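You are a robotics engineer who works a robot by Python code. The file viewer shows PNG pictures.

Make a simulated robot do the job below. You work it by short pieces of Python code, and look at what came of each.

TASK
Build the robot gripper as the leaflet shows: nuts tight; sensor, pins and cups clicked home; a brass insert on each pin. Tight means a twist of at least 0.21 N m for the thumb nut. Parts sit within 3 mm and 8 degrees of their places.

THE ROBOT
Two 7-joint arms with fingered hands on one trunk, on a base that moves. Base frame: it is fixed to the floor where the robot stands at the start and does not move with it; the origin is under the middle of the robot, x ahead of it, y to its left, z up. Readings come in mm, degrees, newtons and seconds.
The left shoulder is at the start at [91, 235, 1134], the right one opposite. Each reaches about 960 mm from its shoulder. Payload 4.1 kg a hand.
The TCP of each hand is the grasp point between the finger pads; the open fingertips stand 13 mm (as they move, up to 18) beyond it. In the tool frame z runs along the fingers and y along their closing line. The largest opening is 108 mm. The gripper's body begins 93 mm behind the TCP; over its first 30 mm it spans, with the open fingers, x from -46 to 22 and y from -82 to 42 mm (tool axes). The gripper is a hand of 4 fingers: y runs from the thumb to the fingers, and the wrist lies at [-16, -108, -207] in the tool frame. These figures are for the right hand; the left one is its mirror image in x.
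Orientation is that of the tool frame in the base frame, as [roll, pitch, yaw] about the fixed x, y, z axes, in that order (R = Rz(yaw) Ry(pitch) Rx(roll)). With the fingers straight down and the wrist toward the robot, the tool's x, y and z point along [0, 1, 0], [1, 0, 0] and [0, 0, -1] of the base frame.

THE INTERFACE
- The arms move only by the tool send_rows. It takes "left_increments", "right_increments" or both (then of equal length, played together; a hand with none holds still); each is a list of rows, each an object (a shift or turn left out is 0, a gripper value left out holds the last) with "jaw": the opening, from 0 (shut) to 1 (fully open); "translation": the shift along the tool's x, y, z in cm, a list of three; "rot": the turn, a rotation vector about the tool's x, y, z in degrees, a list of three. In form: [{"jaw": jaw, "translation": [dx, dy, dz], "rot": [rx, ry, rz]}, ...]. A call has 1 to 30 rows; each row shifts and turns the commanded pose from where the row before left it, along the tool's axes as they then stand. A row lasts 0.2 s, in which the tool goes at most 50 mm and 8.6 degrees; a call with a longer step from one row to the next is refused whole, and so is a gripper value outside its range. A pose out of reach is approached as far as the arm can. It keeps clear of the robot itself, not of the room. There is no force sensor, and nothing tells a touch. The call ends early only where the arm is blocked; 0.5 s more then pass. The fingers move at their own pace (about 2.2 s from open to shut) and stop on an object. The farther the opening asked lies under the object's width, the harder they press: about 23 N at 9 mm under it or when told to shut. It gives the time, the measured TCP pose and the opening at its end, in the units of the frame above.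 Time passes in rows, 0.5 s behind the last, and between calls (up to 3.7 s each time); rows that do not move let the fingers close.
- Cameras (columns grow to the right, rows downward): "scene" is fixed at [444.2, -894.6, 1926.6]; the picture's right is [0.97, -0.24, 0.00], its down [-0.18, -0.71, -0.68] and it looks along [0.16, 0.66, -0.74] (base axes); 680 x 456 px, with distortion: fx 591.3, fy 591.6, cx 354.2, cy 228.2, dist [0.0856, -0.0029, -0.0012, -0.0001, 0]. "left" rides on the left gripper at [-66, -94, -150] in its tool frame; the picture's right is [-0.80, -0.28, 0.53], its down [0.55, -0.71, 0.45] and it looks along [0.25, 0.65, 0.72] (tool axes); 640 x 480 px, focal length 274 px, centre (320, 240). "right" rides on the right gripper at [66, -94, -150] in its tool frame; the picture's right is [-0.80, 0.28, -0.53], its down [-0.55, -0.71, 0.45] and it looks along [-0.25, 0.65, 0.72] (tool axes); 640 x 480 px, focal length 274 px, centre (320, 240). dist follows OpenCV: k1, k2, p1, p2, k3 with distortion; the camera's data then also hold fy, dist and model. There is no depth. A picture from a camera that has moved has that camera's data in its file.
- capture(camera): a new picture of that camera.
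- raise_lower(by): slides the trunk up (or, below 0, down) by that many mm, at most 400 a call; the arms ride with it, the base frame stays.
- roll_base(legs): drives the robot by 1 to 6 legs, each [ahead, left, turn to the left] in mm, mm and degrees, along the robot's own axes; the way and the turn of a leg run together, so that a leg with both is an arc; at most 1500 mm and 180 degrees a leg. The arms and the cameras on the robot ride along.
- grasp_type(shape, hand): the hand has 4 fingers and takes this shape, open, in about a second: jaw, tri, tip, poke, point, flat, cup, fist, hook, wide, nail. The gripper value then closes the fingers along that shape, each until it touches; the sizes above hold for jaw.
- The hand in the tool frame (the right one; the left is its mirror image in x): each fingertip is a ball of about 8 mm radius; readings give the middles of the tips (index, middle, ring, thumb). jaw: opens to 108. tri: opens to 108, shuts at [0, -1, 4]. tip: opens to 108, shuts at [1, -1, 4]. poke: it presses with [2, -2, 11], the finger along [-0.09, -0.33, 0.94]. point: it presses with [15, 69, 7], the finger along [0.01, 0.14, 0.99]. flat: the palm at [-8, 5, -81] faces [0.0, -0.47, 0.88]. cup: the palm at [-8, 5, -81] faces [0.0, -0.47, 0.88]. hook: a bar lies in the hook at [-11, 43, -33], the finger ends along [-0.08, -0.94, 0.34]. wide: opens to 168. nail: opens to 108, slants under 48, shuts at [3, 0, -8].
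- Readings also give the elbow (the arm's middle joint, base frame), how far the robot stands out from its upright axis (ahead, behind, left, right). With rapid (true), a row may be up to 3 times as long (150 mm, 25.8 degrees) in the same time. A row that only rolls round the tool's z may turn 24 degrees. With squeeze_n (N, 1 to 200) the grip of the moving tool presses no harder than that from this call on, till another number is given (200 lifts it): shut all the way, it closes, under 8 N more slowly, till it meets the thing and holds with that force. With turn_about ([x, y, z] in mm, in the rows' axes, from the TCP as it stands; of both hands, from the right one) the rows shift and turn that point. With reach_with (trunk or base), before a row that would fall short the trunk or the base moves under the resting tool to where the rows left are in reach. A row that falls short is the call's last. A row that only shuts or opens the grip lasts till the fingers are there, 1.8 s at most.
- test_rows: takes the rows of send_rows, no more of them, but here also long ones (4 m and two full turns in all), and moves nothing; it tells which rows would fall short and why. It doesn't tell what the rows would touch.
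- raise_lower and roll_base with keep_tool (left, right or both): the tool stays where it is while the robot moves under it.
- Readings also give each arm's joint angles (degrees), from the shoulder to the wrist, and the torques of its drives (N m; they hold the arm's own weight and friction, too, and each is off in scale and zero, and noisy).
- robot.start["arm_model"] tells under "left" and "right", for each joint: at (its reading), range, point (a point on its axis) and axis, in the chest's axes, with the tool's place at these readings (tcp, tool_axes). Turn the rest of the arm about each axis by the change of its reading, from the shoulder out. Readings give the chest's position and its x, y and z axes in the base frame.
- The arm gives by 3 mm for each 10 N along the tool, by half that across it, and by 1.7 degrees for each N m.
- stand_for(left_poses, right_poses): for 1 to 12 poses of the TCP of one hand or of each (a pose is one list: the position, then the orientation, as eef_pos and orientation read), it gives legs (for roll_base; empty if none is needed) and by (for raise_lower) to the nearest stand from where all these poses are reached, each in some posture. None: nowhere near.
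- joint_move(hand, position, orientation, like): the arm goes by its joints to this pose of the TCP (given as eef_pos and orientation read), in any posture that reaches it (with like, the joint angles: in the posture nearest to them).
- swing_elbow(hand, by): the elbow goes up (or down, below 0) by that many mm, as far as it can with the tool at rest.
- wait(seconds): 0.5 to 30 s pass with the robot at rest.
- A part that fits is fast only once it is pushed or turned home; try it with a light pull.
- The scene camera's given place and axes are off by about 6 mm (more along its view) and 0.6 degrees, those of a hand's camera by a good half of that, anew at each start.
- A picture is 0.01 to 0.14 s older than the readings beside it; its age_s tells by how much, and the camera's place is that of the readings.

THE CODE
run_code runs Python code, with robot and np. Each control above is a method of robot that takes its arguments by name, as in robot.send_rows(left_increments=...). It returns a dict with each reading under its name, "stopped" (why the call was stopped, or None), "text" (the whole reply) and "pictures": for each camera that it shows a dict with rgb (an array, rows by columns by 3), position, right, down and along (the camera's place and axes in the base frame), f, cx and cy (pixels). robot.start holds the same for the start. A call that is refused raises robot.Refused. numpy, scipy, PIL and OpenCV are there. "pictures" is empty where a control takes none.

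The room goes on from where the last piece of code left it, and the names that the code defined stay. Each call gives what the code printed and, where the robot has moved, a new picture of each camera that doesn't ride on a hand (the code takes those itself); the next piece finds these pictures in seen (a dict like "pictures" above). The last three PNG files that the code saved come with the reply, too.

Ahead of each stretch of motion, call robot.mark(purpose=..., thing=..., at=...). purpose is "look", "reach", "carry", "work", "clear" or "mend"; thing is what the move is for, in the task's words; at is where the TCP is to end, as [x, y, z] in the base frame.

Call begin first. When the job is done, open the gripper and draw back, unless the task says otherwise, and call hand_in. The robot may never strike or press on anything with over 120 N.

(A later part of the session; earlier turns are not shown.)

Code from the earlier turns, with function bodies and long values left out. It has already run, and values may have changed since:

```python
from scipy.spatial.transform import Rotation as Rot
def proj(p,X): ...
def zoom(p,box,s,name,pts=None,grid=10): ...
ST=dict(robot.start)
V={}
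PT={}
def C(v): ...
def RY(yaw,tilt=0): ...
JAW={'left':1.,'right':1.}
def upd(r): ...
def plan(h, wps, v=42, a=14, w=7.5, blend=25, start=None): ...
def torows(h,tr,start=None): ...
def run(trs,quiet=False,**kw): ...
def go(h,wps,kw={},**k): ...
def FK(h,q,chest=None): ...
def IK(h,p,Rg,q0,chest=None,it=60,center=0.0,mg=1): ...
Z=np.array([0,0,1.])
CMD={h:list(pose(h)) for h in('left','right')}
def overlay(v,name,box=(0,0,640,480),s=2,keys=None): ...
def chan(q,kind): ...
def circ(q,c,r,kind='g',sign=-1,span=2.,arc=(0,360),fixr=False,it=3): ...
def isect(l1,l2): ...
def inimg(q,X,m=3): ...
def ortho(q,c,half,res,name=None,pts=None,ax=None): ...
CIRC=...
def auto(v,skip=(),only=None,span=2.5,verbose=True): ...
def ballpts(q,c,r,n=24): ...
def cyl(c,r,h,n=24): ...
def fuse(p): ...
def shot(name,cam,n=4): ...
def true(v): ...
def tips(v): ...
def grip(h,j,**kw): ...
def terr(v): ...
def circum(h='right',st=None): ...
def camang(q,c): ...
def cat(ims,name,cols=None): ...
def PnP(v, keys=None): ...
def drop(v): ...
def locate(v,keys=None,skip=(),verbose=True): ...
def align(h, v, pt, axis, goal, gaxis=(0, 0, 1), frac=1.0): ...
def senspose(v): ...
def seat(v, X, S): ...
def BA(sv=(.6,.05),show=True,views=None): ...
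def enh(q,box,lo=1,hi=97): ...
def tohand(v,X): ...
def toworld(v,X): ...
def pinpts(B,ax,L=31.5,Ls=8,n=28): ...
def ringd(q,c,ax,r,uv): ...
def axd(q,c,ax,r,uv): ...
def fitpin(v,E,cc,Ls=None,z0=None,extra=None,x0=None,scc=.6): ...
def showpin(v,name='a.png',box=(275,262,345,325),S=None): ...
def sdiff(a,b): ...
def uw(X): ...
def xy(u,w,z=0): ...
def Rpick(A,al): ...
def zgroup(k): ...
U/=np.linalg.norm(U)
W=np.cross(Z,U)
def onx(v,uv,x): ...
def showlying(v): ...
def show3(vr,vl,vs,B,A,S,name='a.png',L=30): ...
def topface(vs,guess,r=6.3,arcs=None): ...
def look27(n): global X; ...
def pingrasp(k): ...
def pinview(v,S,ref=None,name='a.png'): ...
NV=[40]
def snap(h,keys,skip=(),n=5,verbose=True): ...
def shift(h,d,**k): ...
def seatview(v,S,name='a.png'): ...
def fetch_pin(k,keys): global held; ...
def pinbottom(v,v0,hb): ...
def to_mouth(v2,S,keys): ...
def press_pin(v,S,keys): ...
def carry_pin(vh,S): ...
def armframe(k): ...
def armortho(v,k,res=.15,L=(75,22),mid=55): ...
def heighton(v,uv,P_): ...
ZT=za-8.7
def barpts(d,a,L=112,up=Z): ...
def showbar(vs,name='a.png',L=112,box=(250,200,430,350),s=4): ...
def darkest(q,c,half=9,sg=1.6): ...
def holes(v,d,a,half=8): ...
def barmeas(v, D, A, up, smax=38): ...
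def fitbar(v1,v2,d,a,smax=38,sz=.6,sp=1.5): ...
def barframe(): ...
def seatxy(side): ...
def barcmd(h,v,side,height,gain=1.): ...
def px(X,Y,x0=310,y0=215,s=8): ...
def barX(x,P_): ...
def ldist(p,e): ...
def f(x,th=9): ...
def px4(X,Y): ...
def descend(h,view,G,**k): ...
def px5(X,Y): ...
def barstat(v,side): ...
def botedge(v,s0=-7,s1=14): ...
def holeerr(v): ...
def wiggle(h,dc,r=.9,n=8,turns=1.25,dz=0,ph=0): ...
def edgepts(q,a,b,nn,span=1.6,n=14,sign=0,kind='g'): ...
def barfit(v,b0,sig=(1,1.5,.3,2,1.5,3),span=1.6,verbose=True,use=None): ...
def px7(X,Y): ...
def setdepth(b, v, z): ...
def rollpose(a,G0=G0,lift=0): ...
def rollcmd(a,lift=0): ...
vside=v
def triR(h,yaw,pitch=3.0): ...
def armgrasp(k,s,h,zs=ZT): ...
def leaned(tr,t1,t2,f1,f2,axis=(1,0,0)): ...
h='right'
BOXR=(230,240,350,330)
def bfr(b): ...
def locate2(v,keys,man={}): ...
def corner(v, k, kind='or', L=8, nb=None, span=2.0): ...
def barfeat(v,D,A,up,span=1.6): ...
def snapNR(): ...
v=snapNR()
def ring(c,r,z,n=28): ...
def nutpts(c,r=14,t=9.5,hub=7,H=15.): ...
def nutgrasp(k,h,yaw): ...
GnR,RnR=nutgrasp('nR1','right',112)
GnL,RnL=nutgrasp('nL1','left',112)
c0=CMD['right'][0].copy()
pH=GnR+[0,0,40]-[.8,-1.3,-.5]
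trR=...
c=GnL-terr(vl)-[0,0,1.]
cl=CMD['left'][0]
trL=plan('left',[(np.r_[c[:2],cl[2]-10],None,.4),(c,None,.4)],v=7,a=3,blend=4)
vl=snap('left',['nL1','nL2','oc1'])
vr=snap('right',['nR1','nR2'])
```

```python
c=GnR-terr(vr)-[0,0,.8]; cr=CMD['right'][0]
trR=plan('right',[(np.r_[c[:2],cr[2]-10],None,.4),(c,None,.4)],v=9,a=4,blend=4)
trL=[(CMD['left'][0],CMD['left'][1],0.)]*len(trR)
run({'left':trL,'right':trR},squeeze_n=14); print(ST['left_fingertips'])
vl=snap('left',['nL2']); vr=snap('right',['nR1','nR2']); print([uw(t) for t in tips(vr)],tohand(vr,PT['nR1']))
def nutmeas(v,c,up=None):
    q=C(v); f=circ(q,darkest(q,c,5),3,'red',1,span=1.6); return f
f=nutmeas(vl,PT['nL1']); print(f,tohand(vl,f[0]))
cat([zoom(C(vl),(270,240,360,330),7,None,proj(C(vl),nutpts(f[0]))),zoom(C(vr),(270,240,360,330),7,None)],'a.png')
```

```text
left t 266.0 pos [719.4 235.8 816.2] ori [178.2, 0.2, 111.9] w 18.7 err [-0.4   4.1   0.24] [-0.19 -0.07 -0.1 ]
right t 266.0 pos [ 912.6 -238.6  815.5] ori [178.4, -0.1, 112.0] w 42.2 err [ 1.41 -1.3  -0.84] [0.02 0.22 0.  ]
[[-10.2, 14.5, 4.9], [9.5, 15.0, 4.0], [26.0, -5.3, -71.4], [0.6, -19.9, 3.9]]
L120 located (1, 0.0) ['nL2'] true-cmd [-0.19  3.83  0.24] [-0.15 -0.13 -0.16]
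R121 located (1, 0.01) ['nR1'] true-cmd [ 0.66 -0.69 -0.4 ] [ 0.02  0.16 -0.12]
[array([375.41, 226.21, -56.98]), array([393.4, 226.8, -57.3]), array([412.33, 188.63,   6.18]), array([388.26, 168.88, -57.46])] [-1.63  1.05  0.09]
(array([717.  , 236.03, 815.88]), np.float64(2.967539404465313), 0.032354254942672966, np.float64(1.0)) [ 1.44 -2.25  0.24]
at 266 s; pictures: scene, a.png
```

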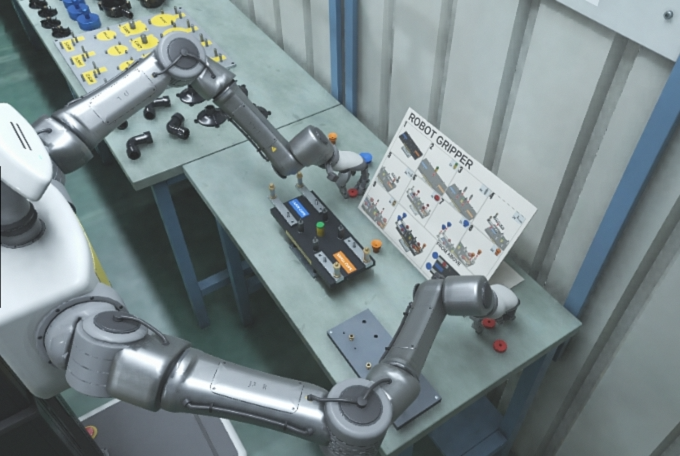

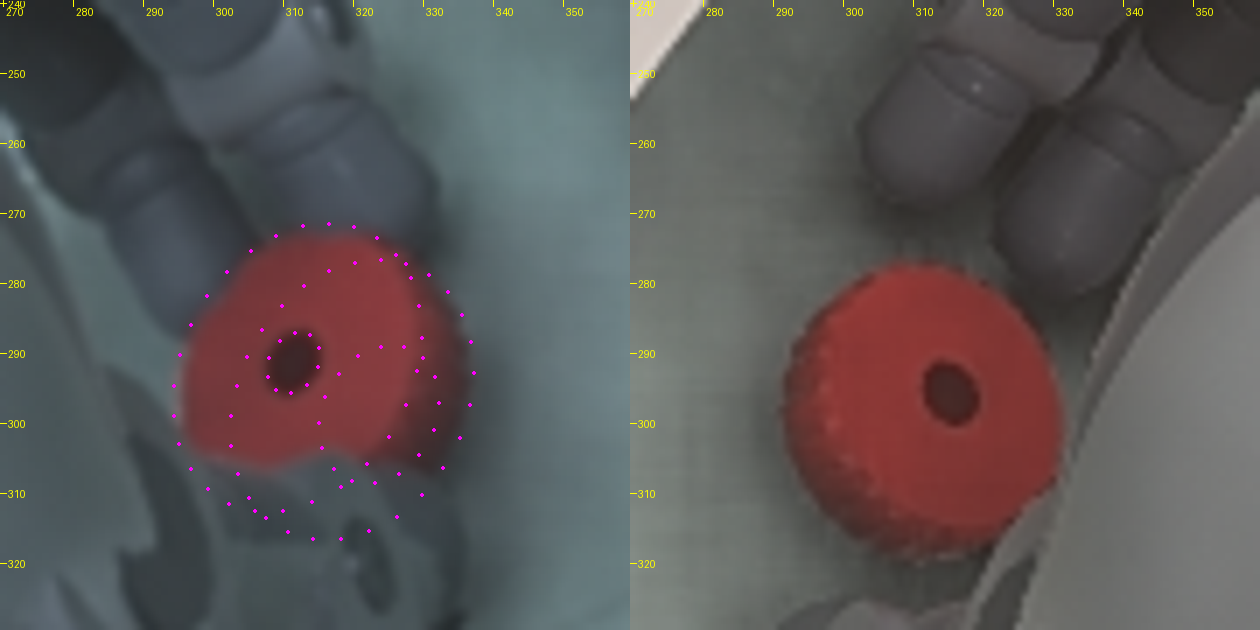

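```python
NUT={}
NUT['left']=dict(c=tohand(vl,f[0]),up=true(vl)[1].T@Z)
NH=15.
def nutcmd(h,v,side,hb,gain=1.,yaw=None):
    n=NUT[h]; t,Rt=true(v); c,Rc=V[v]['cmd']; up=Rt@n['up']; e=np.cross(up,Z); Q=Rot.from_rotvec(e).as_matrix()
    if yaw is not None: Q=Rot.from_rotvec([0,0,np.radians(yaw)]).as_matrix()@Q
    tg=seatxy(side)[1]+[0,0,hb+NH]-Q@Rt@n['c']; dd=tg-t; dd[:2]*=gain
    return c+dd,Q@Rc
def nutstat(h,v,side,upd_=True):
    n=NUT[h]; q=C(v); c=toworld(v,n['c']); up=true(v)[1]@n['up']; f=circ(q,c,3,'red',1,span=1.8)
    e=None if f is None else (uw(f[0])-uw(c))[:2]
    print('nut bottom',uw(c-NH*up)-uw(seatxy(side)[1]),'hole seen off by',e,'tilt',np.degrees([up@U,up@W]))
    return f
def shownut(h,v,name='a.png'):
    q=C(v); return zoom(q,(265,240,365,340),7,name,proj(q,nutpts(toworld(v,NUT[h]['c']),13.8)))
h='left'; p,R=nutcmd(h,vl,'FL',28); p=p+(terr(vl)-[-.8,2.6,.5]); c0=CMD[h][0].copy()
trL=plan(h,[(np.r_[c0[:2],935]-10*W,None),(p+[0,0,24]+15*W,R),(p+[0,0,10],R),(p,R)],v=26,a=7,blend=30)
trR=[(CMD['right'][0],CMD['right'][1],0.)]*len(trL)
robot.mark(purpose='carry',thing='thumb nut onto the far-left stud',at=[float(x) for x in p])
run({'left':trL,'right':trR},squeeze_n=14); print(ST['left_joint angles'],[ST[k] for k in ST if 'allow' in k])
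KFL=['pbFI','pbFO','pbNO','pbNI','sNL','poFI','poNI','poFO','poNO']
v=snap('left',KFL); nutstat(h,v,'FL'); shownut(h,v); overlay(v,'b.png',s=2)
vr=snap('right',['nR2']); f=nutmeas(vr,PT['nR1']); print(f,tohand(vr,f[0]),ST['right_fingertips']); NUT['right']=dict(c=tohand(vr,f[0]),up=true(vr)[1].T@Z); shownut('right',vr,'c.png')
```

```text
left t 269.3 pos [605.7 149.5 914.2] ori [178.2, 0.2, 111.9] w 18.7 err [-0.88  2.82  1.3 ] [-0.19 -0.07 -0.1 ]
right t 269.3 pos [ 912.6 -238.6  815.5] ori [178.4, -0.1, 112.0] w 20.0 err [ 1.41 -1.3  -0.84] [0.02 0.22 0.  ]
[113.4, 47.5, -123.0, 121.6, 49.2, -53.3, 118.4] [[100.0, -60.0], [360.0, -130.0]]
L122 located (5, 0.12) ['sNL', 'pbFI', 'pbFO', 'pbNO', 'pbNI'] true-cmd [0.   3.13 0.93] [-0.23 -0.06 -0.22]
nut bottom [-0.22  0.91 28.43] hole seen off by [-0.25 -0.05] tilt [-0.05  0.1 ]
R123 located (1, 0.0) ['nR2'] true-cmd [ 0.85 -0.71 -0.47] [ 0.03  0.16 -0.12]
(array([ 912.8 , -239.01,  815.88]), np.float64(3.1258688207920167), 0.0467780625994445, np.float64(1.0)) [-1.2   0.33 -0.01] [[10.5, 15.1, 3.9], [-10.6, 17.1, 5.2], [-27.4, -4.9, -70.7], [-1.5, -19.3, 2.9]]
at 269 s; pictures: scene, a.png, b.png, c.png
```

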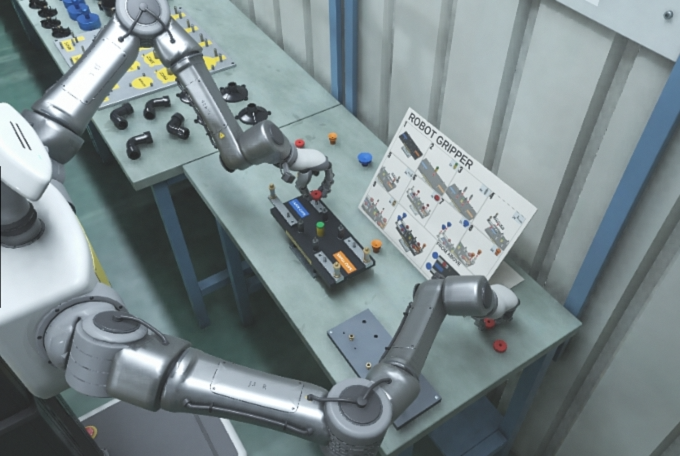

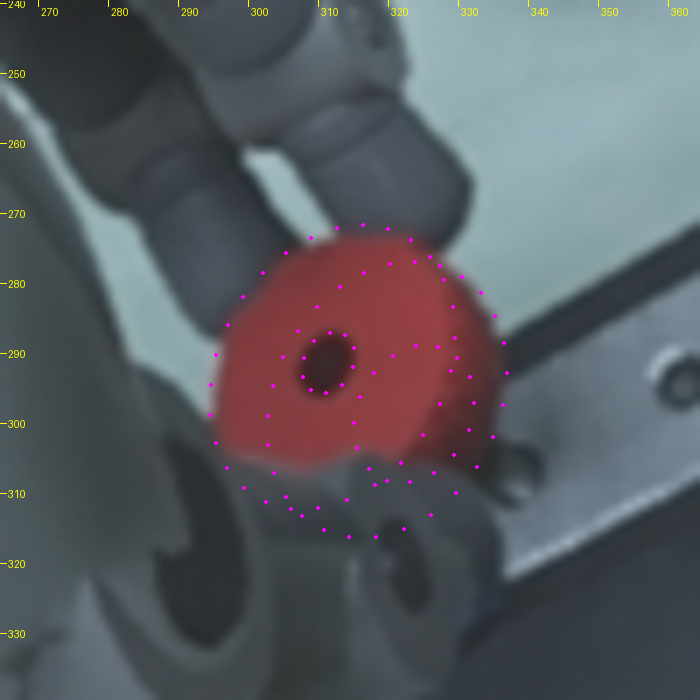

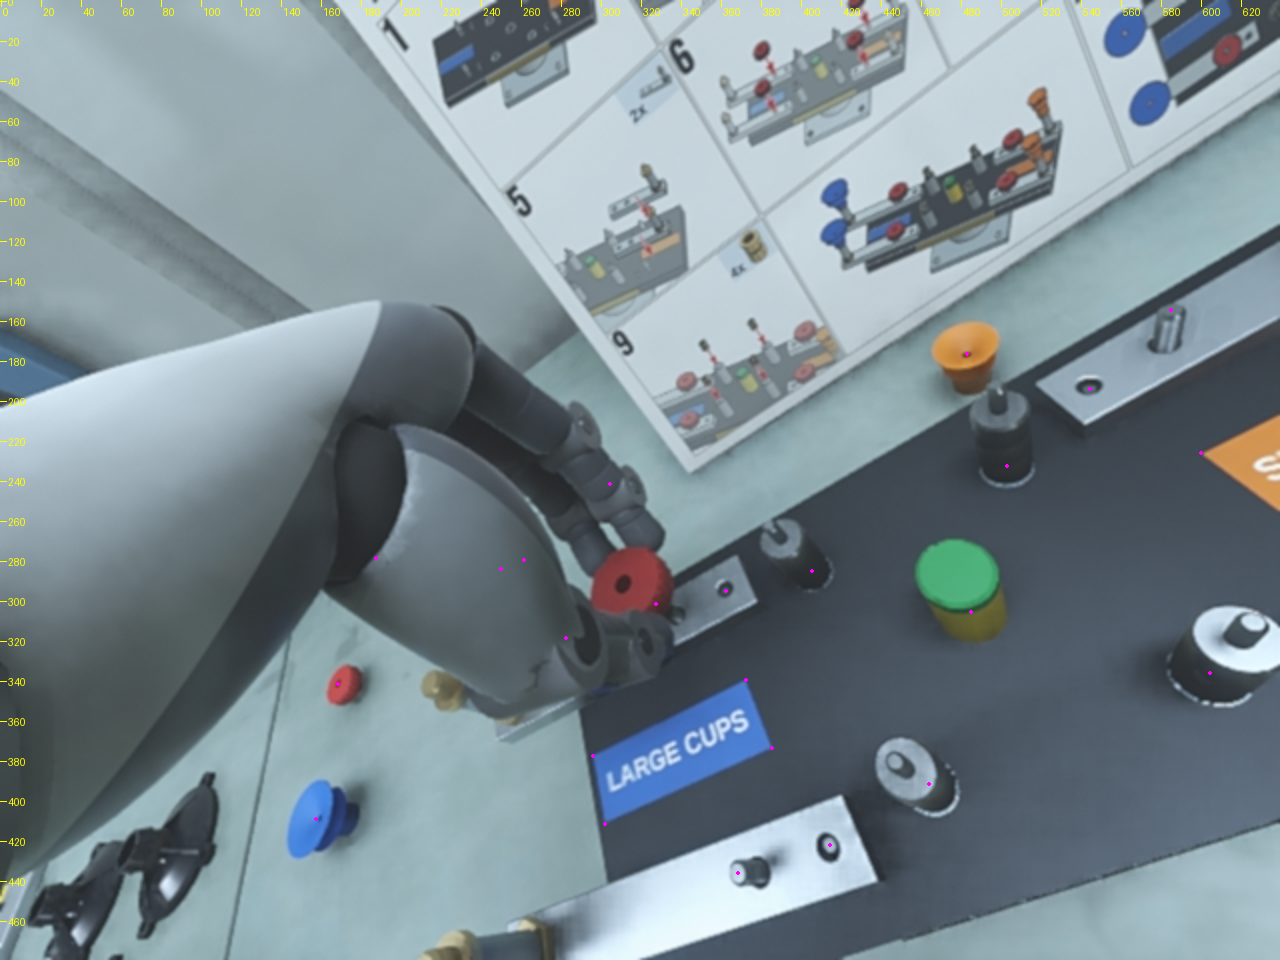

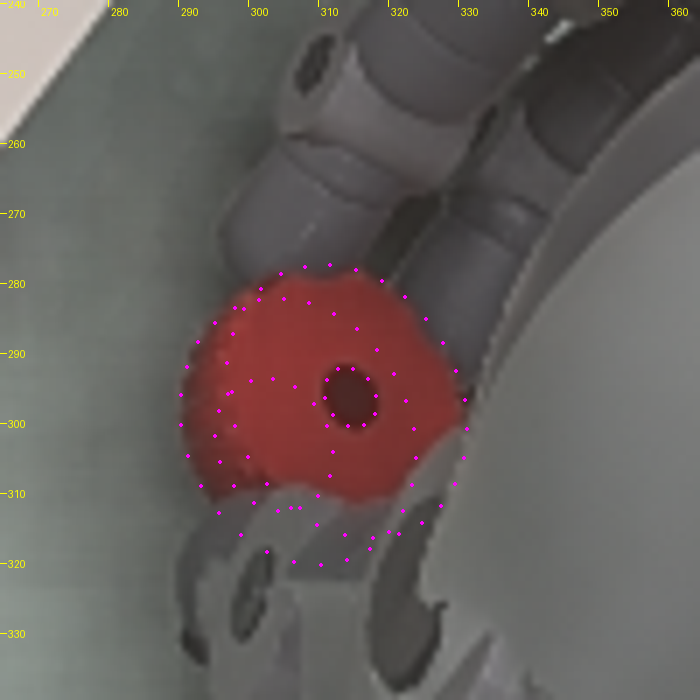

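```python
KFL=['pbFI','pbFO','pbNO','pbNI','sNL','wNL','poFI','nL2','oc1']
c0=CMD[h][0]; dl=.45*U-.8*W
go(h,[(c0+dl+[0,0,-1.5],),(c0+dl+[0,0,-7],)],v=2,a=1.2,blend=.5)
v=snap('left',KFL); nutstat(h,v,'FL'); shownut(h,v)
```

```text
left t 270.8 pos [605.7 149.  907.5] ori [178.2, 0.2, 112.0] w 18.6 err [-0.28  3.02  1.6 ] [-0.19 -0.07  0.  ]
L124 located (7, 0.15) ['nL2', 'sNL', 'wNL', 'pbFI', 'pbFO', 'pbNO', 'pbNI'] true-cmd [-0.41  3.2   1.4 ] [-0.21 -0.07 -0.17]
nut bottom [ 0.03 -0.25 21.9 ] hole seen off by [-0.43  0.01] tilt [-0.03  0.08]
at 271 s; pictures: scene, a.png
```

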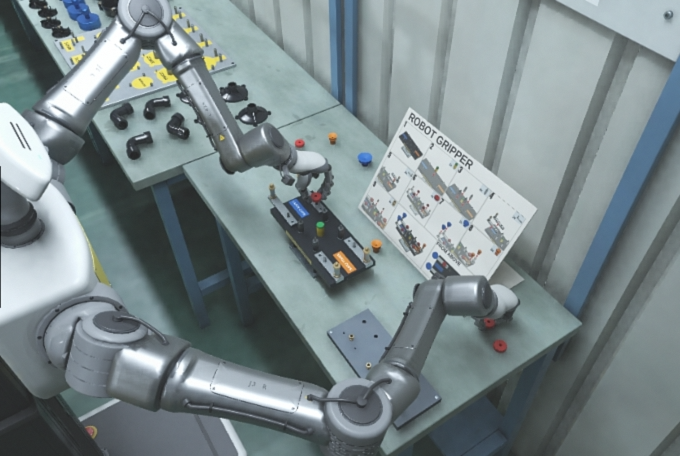

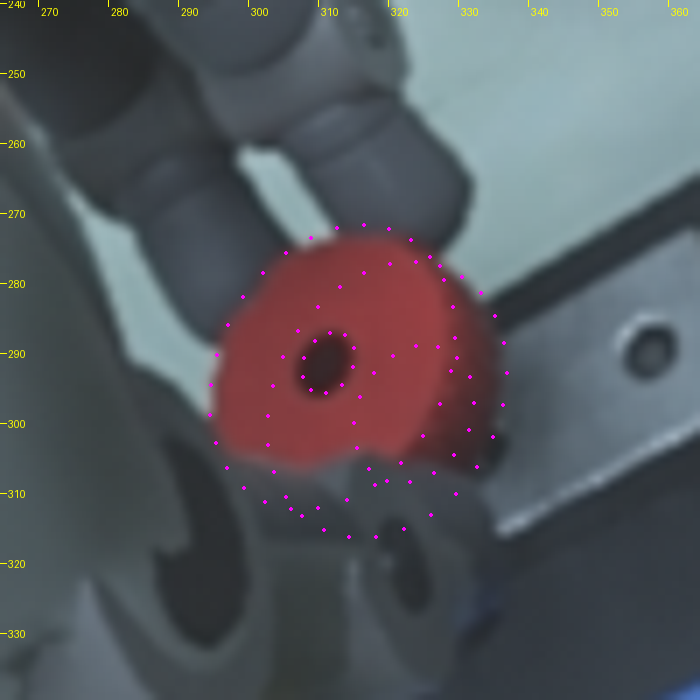

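```python
c0=CMD[h][0]; dl=.3*U+.1*W
go(h,[(c0+dl+[0,0,-.5],),(c0+dl+[0,0,-3],)],v=1.5,a=1.,blend=.3)
v=snap('left',KFL); nutstat(h,v,'FL'); shownut(h,v)
```

```text
left t 272.1 pos [607.1 149.  903.5] ori [178.2, 0.2, 111.9] w 18.6 err [0.92 3.27 0.6 ] [-0.19 -0.07 -0.1 ]
L125 located (7, 0.12) ['nL2', 'sNL', 'wNL', 'pbFI', 'pbFO', 'pbNO', 'pbNI'] true-cmd [0.37 2.7  0.73] [-0.2  -0.05 -0.19]
nut bottom [ 1.06  0.41 18.23] hole seen off by [-0.47 -0.02] tilt [-0.02  0.09]
at 272 s; pictures: scene, a.png
```

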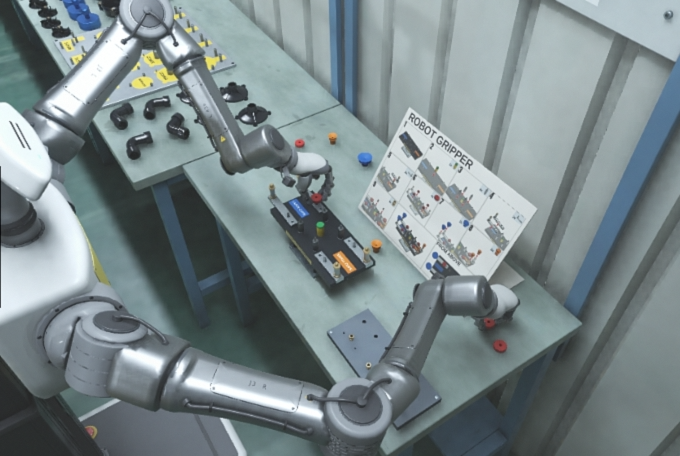

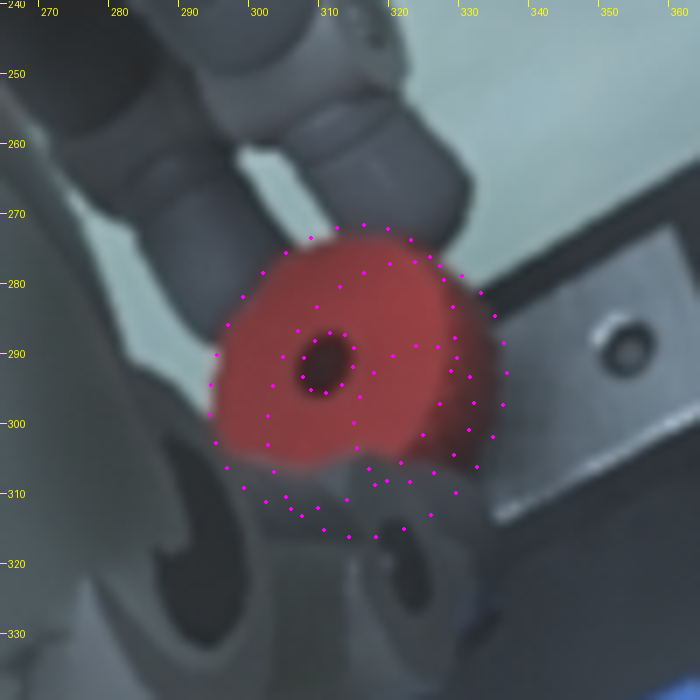

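```python
c0=CMD[h][0]; dl=-.35*U-.2*W
go(h,[(c0+dl+[0,0,-.5],),(c0+dl+[0,0,-3],)],v=1.5,a=1.,blend=.3)
v=snap('left',KFL); nutstat(h,v,'FL'); shownut(h,v)
```

```text
left t 273.4 pos [606.  149.  899.5] ori [178.2, 0.2, 111.9] w 18.5 err [ 0.13  3.01 -0.4 ] [-0.19 -0.07 -0.1 ]
L126 located (7, 0.14) ['nL2', 'sNL', 'wNL', 'pbFI', 'pbFO', 'pbNO', 'pbNI'] true-cmd [0.1  2.65 0.52] [-0.18 -0.09 -0.21]
nut bottom [ 0.66 -0.05 15.02] hole seen off by [-0.5   0.07] tilt [-0.01  0.05]
at 273 s; pictures: scene, a.png
```

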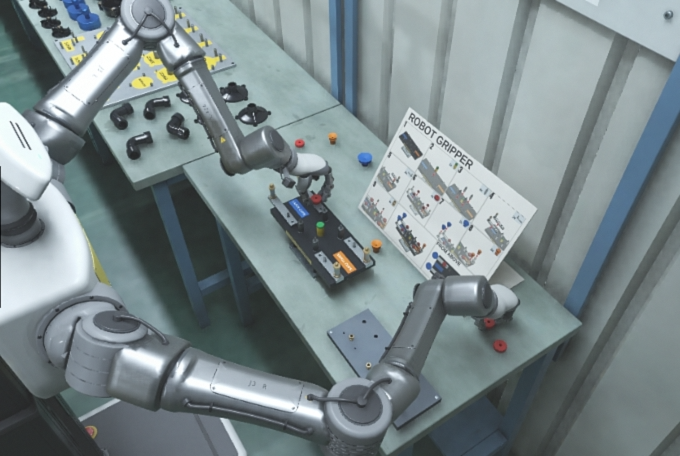

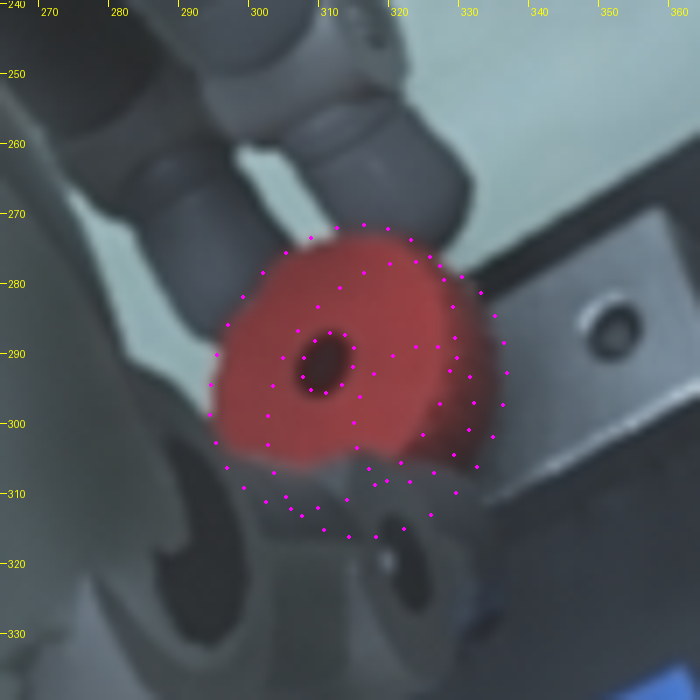

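```python
c0=CMD[h][0]
go(h,[(c0+[0,0,-3],)],v=1.5,a=1.)
v=snap('left',KFL); nutstat(h,v,'FL'); shownut(h,v)
```

```text
left t 274.7 pos [605.7 149.2 899. ] ori [178.2, 0.2, 111.9] w 18.3 err [-0.17  3.21  2.1 ] [-0.19 -0.07 -0.1 ]
L127 located (7, 0.12) ['nL2', 'sNL', 'wNL', 'pbFI', 'pbFO', 'pbNO', 'pbNI'] true-cmd [-0.23  2.91  2.96] [-0.2  -0.14 -0.11]
nut bottom [ 0.32 -0.26 14.46] hole seen off by [-0.54  0.66] tilt [-0.04  0.01]
at 275 s; pictures: scene, a.png
```

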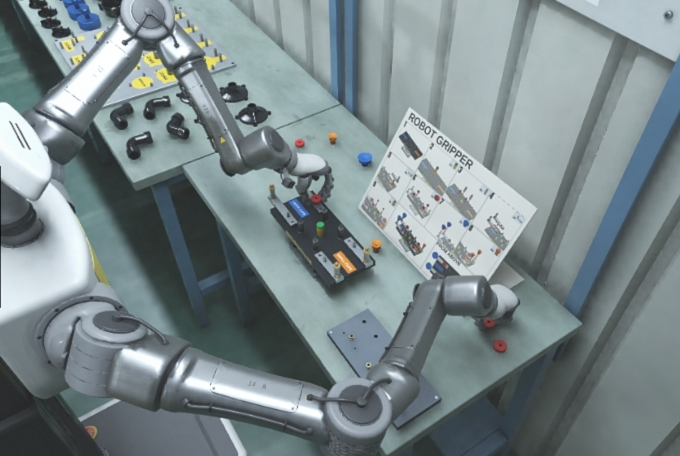

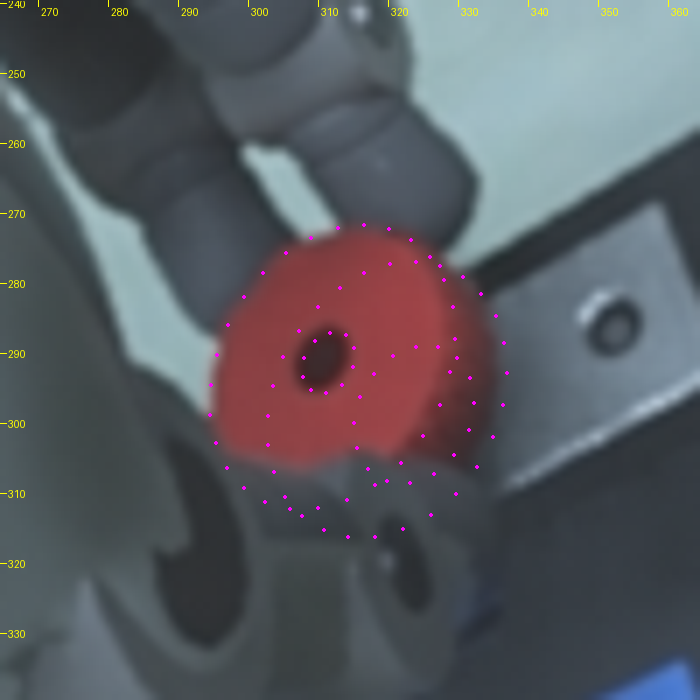

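```python
def turntraj(h,ctr,total,step,dz=0.,jaw=None,start=None,ramp=True):
    # turn about the vertical through ctr (commanded frame); total>0 = clockwise seen from above
    c0,Rc=start or CMD[h]; n=1
    while True:
        k=np.arange(n); st=np.minimum(step,step*.4*np.minimum(k+1,n-k)) if ramp else np.full(n,step)
        if st.sum()>=abs(total): break
        n+=1
    A=np.cumsum(st)/st.sum(); out=[]
    for x in A:
        Q=Rot.from_rotvec([0,0,-np.radians(total*x)]).as_matrix(); out.append((ctr+Q@(c0-ctr)+[0,0,dz*x],Q@Rc,JAW[h] if jaw is None else jaw))
    return out
ctr=CMD[h][0]+CMD[h][1]@(NUT[h]['c']+[.5,0,0])
tr=turntraj(h,ctr,360,15); print(len(tr)); t=robot.test_rows(left_increments=torows(h,tr)); print(t['text'][:300])
qj=np.array(ST['left_joint angles']); print(qj)
for i,(p_,R_,_) in enumerate(tr):
    qj,e_,pt=IK('left',p_,R_,qj,center=.3); t_,Rm_,ax,pt=FK('left',qj); wc=t_+Rm_@[16,-108,-207]
    if i%2==0: print(round(np.degrees(np.arctan2(R_[1,0],R_[0,0]))),qj.round(),round(e_,1),'elbow',uw(pt[3]).round(),'housing',uw(wc+110*ax[5]).round())
```

```text
26
every row is in reach
left fingertips at the last pose, as now bent (base frame): [[622.0, 145.0, 893.0], [617.0, 164.0, 894.0], [588.0, 172.0, 968.0], [585.0, 142.0, 894.0]]
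[ 112.    46.6 -123.8  121.3   46.7  -53.3  120.4]
106 [ 101.   51. -111.  121.   46.  -58.  107.] 0.0 elbow [-395. -177.  378.] housing [-142. -152.  164.]
80 [  92.   57. -101.  119.   48.  -43.   74.] 0.0 elbow [-444. -194.  338.] housing [-167. -137.  164.]
50 [  95.   58. -102.  113.   82.  -26.   21.] 0.0 elbow [-442. -198.  357.] housing [-162. -109.  206.]
21 [ 83.  54. -79.  99. 117. -50. -37.] 0.0 elbow [-437. -183.  294.] housing [-142.  -35.  272.]
-9 [ 77.  43. -63.  83. 121. -79. -67.] 0.0 elbow [-392. -158.  241.] housing [-125.   30.  294.]
-38 [ 82.  35. -67.  69. 125. -98. -95.] 0.0 elbow [-329. -135.  252.] housing [-77.  74. 299.]
-68 [  92.   27.  -83.   60.  130. -108. -125.] 0.0 elbow [-264. -125.  293.] housing [ -7.  83. 287.]
-98 [  98.   23.  -95.   62.  126. -111. -152.] 0.0 elbow [-224. -127.  320.] housing [ 49.  51. 263.]
-127 [  98.   24.  -94.   74.  112. -112. -171.] 0.0 elbow [-231. -127.  324.] housing [ 67. -10. 241.]
-157 [  95.   30.  -90.  101.   94. -112. -171.] 65.4 elbow [-276. -129.  316.] housing [  40. -132.  220.]
174 [ 133.   15. -145.  122.   80.  -49. -171.] 92.2 elbow [-125. -215.  499.] housing [ -76. -201.  173.]
144 [ 130.   19. -145.  128.   52.  -55. -171.] 109.7 elbow [-158. -203.  495.] housing [-120. -213.  166.]
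118 [ 133.   16. -145.  129.   41.  -52. -171.] 170.5 elbow [-132. -217.  505.] housing [-111. -209.  174.]
at 275 s; pictures: scene
```

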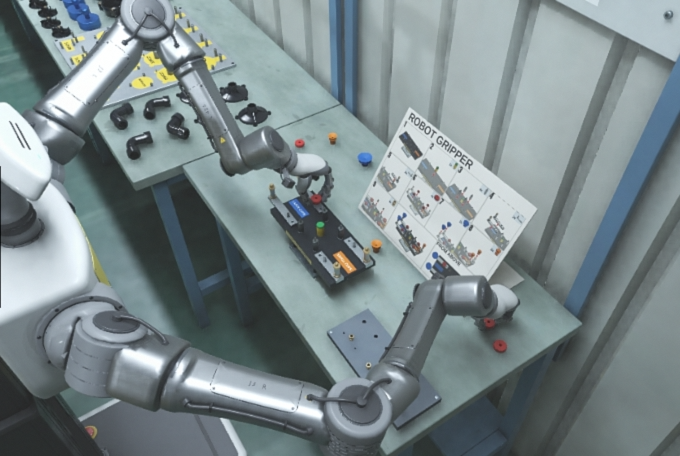

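```python
def runturn(h,tr,**kw):
    try: return run({h:tr},**kw)
    except robot.Refused as e:
        print('refused:',str(e)[:200]); return None
robot.mark(purpose='work',thing='screw the thumb nut down (far left)',at=[float(x) for x in CMD[h][0]])
tr=turntraj(h,ctr,200,12,dz=0.); print(len(tr))
r=runturn(h,tr)
if r is not None:
    print(ST['left_joint angles'],ST['left_fingertips']); v='L%d'%NV[0]; NV[0]+=1; shot(v,h,5); overlay(v,'a.png',s=2)
```

```text
19
left t 279.0 pos [601.  152.8 898.8] ori [178.3, -0.3, -88.1] w 18.7 err [0.24 4.   1.9 ] [-0.3  -0.11 -0.1 ]
[101.5, 21.4, -125.3, 42.8, -35.2, 106.4, 7.6] [[-8.8, 11.6, 3.9], [9.0, 15.8, 3.7], [26.0, -5.3, -71.4], [0.6, -19.9, 3.9]]
at 279 s; pictures: scene, a.png
```

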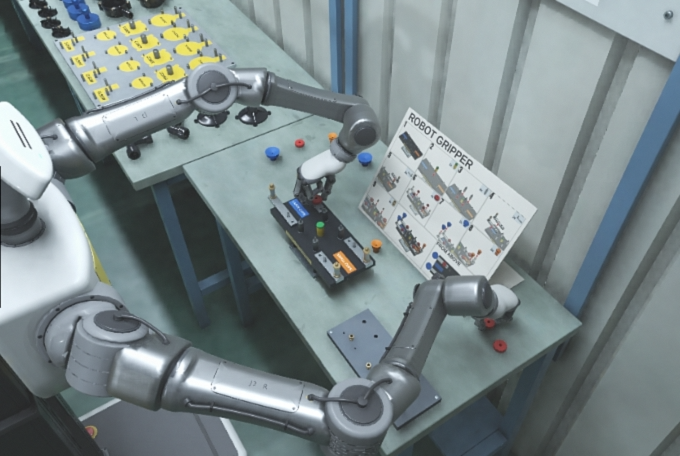

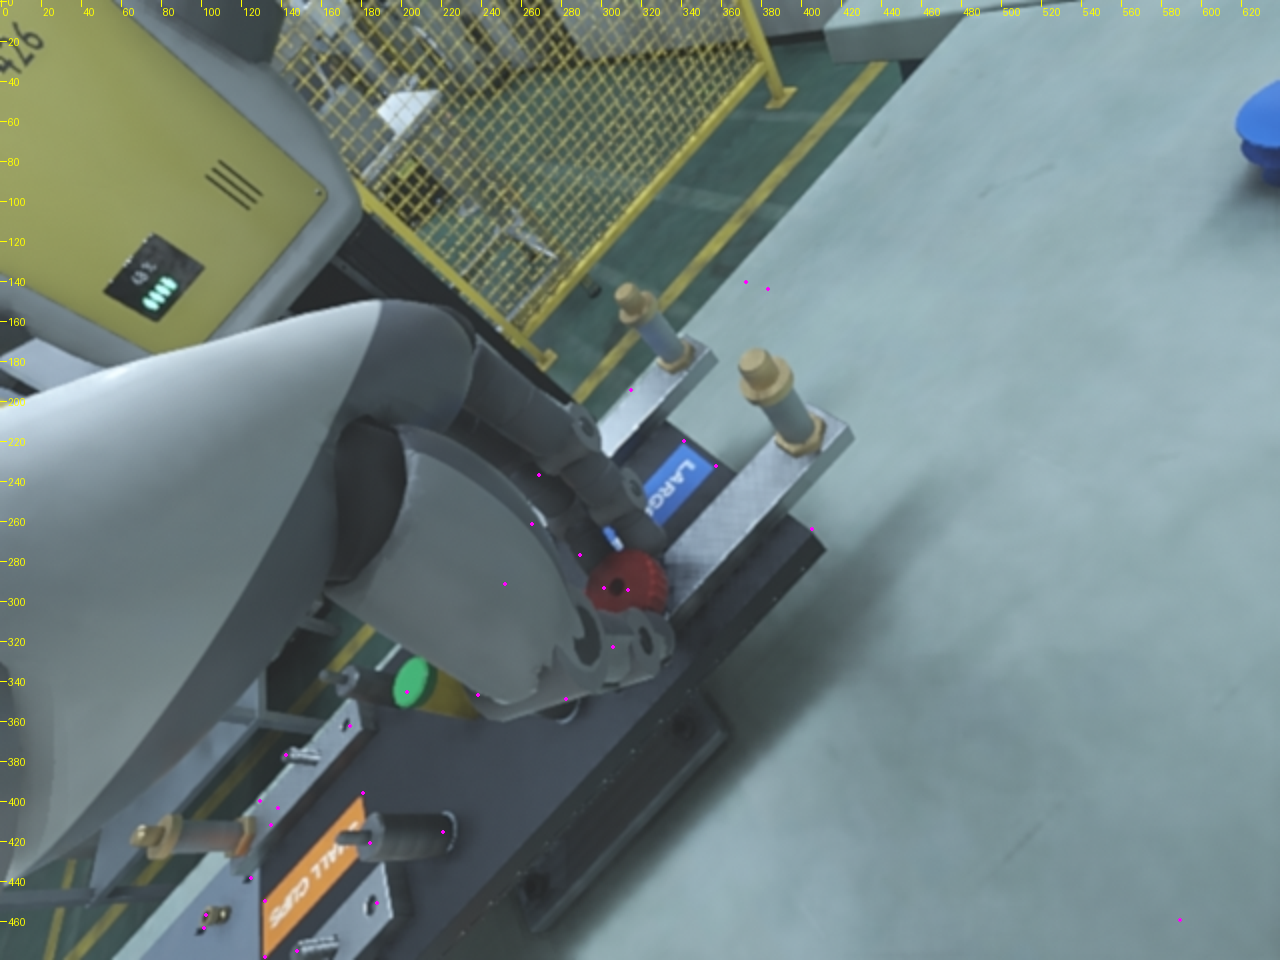

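```python
print([(k[:5],ST[k]) for k in ST if 'allow' in k])
def nuth(v,side,guess=28):
    q=C(v); s_=seatxy(side)[1]; c=s_+[0,0,guess]; f=circ(q,darkest(q,c,4),3,'red',1,span=1.8); X=f[0]; r=X-q['position']; r/=np.linalg.norm(r)
    k=((s_-X)[:2]@r[:2])/(r[:2]@r[:2]); Y=X+k*r; return round(Y[2]-s_[2],2),round(float(np.linalg.norm((Y-s_)[:2])),2)
m={}
for k in('pbFO','pbNO'): 
    try: m[k]=corner(v,k,'blue',8,span=2.5)
    except Exception as e: print(k,'fail')
locate2(v,['poFI','poNI','poFO','poNO','sNR','wFR','wNR','i1','d1'],m)
print('nut top',nuth(v,'FL'),'before',nuth('L127','FL'),nuth('L126','FL')); nutstat(h,v,'FL')
cat([zoom(C('L127'),(280,255,350,325),8,None),zoom(C(v),(280,255,350,325),8,None)],'a.png')
```

```text
[('right', [100.0, -60.0]), ('left ', [190.0, -160.0])]
L128 (6, 0.16) true-cmd [-0.06  4.65  1.48] [-0.17  0.09 -0.04] {'i1': [-0.1, -0.1], 'sNR': [0.0, 0.2], 'poNO': [0.3, -0.2], 'poNI': [-0.0, 0.2], 'pbFO': [-0.1, -0.3], 'pbNO': [-0.0, 0.0]}
nut top (np.float64(28.61), 0.09) before (np.float64(30.0), 0.05) (np.float64(29.94), 0.15)
nut bottom [-2.16  0.6  12.99] hole seen off by [ 2.48 -1.12] tilt [-0.33  0.14]
at 279 s; pictures: a.png
```

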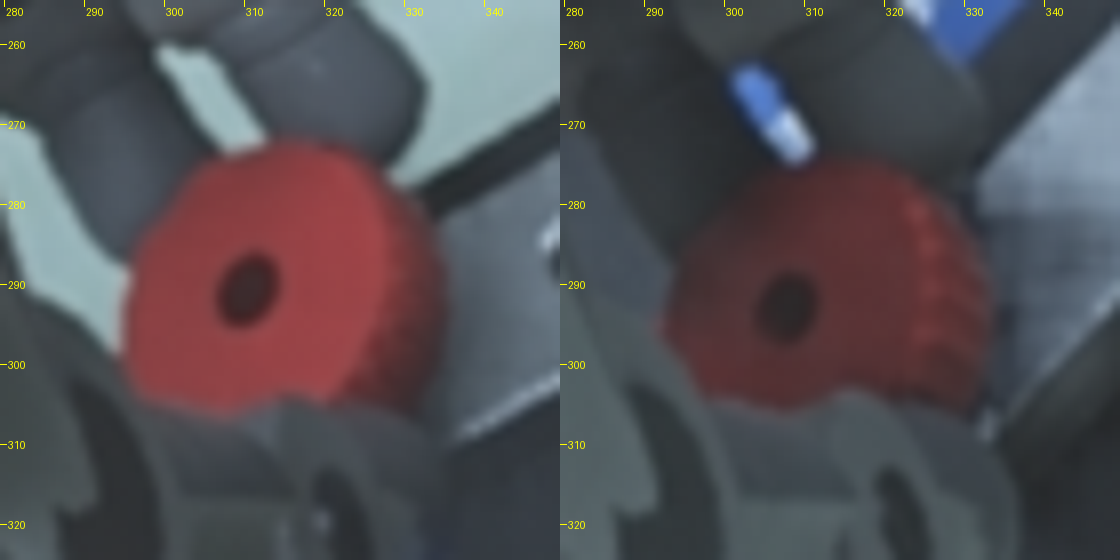

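```python
def recentre(tr,d,n=3):
    return [(p+d*min(1,(i+1)/n),R,j) for i,(p,R,j) in enumerate(tr)]
tr=recentre(turntraj(h,ctr,170,13,dz=-1.1),1.2*U-.4*W); ctr=ctr+1.2*U-.4*W
print(robot.test_rows(left_increments=torows(h,tr))['text'][:200])
r=runturn(h,tr); print(r['stopped'],ST['left_joint angles'],ST['left_fingertips'],[(k[:5],ST[k]) for k in ST if 'allow' in k])
v=snap('left',KFL); print('nut top',nuth(v,'FL',27.5)); nutstat(h,v,'FL'); overlay(v,'a.png',s=2)
```

```text
every row is in reach
left fingertips at the last pose, as now bent (base frame): [[618.0, 141.0, 892.0], [618.0, 159.0, 892.0], [592.0, 172.0, 967.0], [584.0, 144.0, 892.0]]
left t 282.5 pos [604.2 146.1 897.5] ori [178.3, 0.0, 102.1] w 18.8 err [-1.5   1.84  1.7 ] [-0.02  0.1   0.1 ]
None [120.2, 41.3, -126.7, 101.3, -110.2, 34.7, -88.2] [[-10.2, 12.5, 4.2], [9.1, 17.8, 4.2], [26.0, -5.3, -71.4], [0.9, -19.3, 3.3]] [('right', [100.0, -60.0]), ('left ', [20.0, -360.0])]
L129 located (8, 0.18) ['nL2', 'sNL', 'wNL', 'poFI', 'pbFI', 'pbFO', 'pbNO', 'pbNI'] true-cmd [-0.21  2.36  1.75] [0.   0.14 0.12]
nut top (np.float64(28.9), 0.07)
nut bottom [ 1.97 -0.97 12.16] hole seen off by [-2.63  2.25] tilt [0.25 0.17]
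at 282 s; pictures: scene, a.png
```

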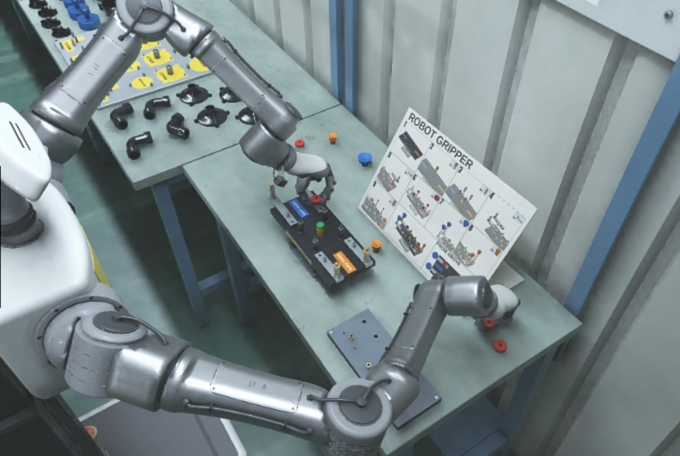

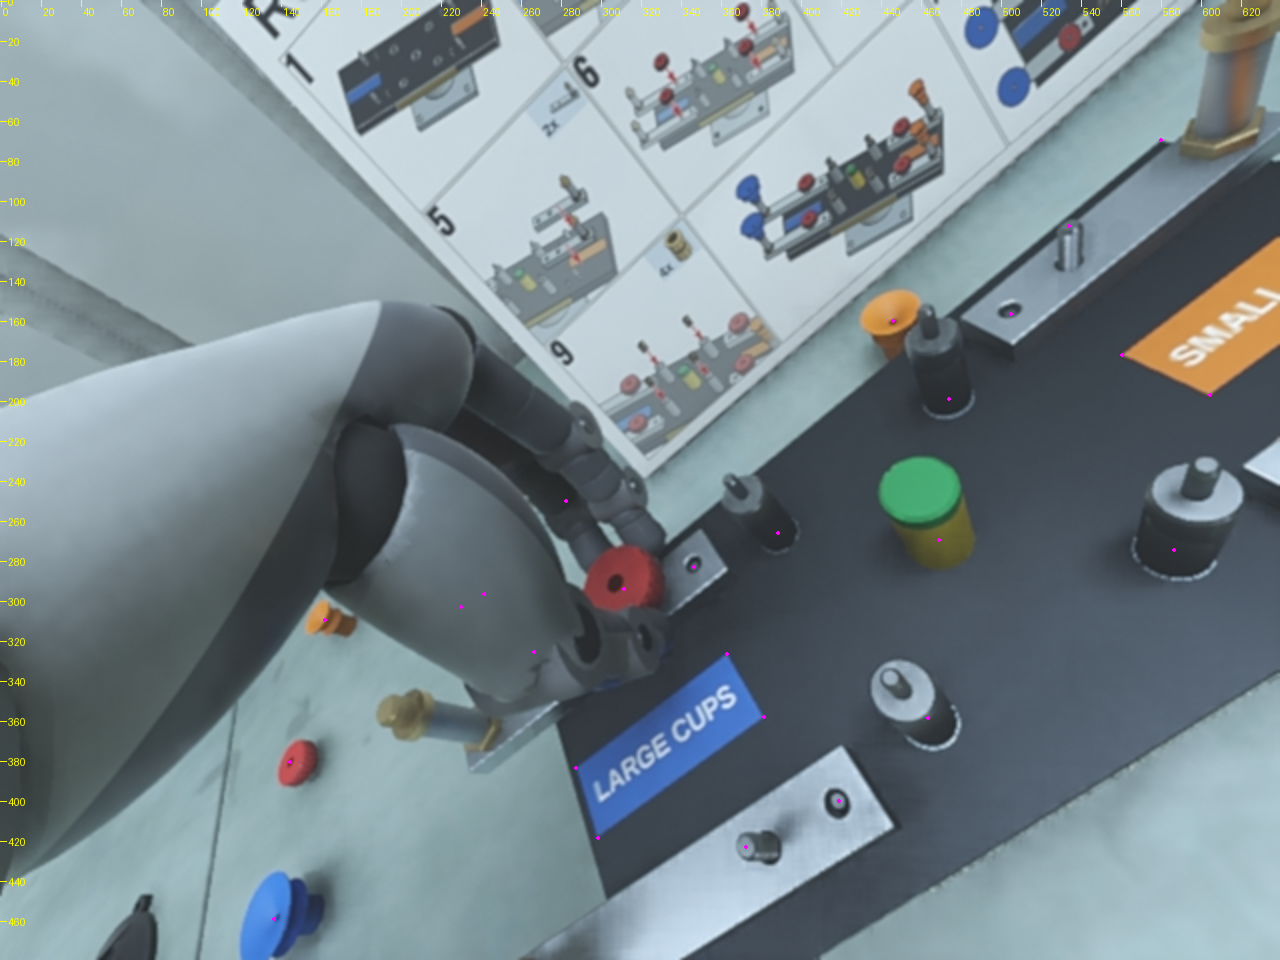

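```python
c0=CMD[h][0].copy()
run({h:[(c0,CMD[h][1],.42)]},quiet=True)
go(h,[(c0+[0,0,30],)],v=14,a=7)
r=upd(robot.grasp_type(shape='poke',hand='left')); JAW[h]=1.; print(ST['left_fingertips'],ST['left_width'],r['text'][:600])
v=snap('left',KFL); print('nut top',nuth(v,'FL',28.5)); overlay(v,'a.png',s=2)
shot('S_c1','scene',4); zoom(C('S_c1'),(260,140,380,240),8,'b.png')
```

```text
left t 285.6 pos [604.7 146.1 926.1] ori [178.4, 0.2, 102.1] w 45.8 err [-1.    1.84  0.3 ] [-0.24  0.15  0.1 ]
[[-1.9, 3.3, 3.3], [9.9, -4.2, -48.6], [27.4, -8.1, -55.6], [-6.1, -1.0, -42.6]] 0.0 t: 287.2
left_eef_pos: [604.6, 146.1, 926.1]
left_orientation: [178.4, 0.2, 102.1]
left_width: 0.0
left_shape: poke
left_fingertips: [[-1.9, 3.3, 3.3], [9.9, -4.2, -48.6], [27.4, -8.1, -55.6], [-6.1, -1.0, -42.6]]
left_joint angles: [121.1, 44.6, -123.7, 101.5, -105.5, 37.1, -94.7]
left_joint torques: [23.01, 5.51, 5.59, -5.49, 0.0, -0.06, 0.09]
left_elbow: [293.1, 296.4, 1355.1]
right_eef_pos: [912.2, -239.1, 816.6]
right_orientation: [178.4, -0.1, 112.0]
right_width: 18.6
right_shape: tri
right_fingertips: [[10.2, 15.9, 4.4], [-9.1, 17.5, 4.7], [-27.4, -4.9, -70.7], [-1.5, -19.3, 2.9]]
right
L130 located (8, 0.18) ['nL2', 'sNL', 'wNL', 'poFI', 'pbFI', 'pbFO', 'pbNO', 'pbNI'] true-cmd [-0.53  1.77  0.86] [-0.22  0.11  0.09]
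nut top (np.float64(28.95), 0.11)
at 287 s; pictures: scene, a.png, b.png
```

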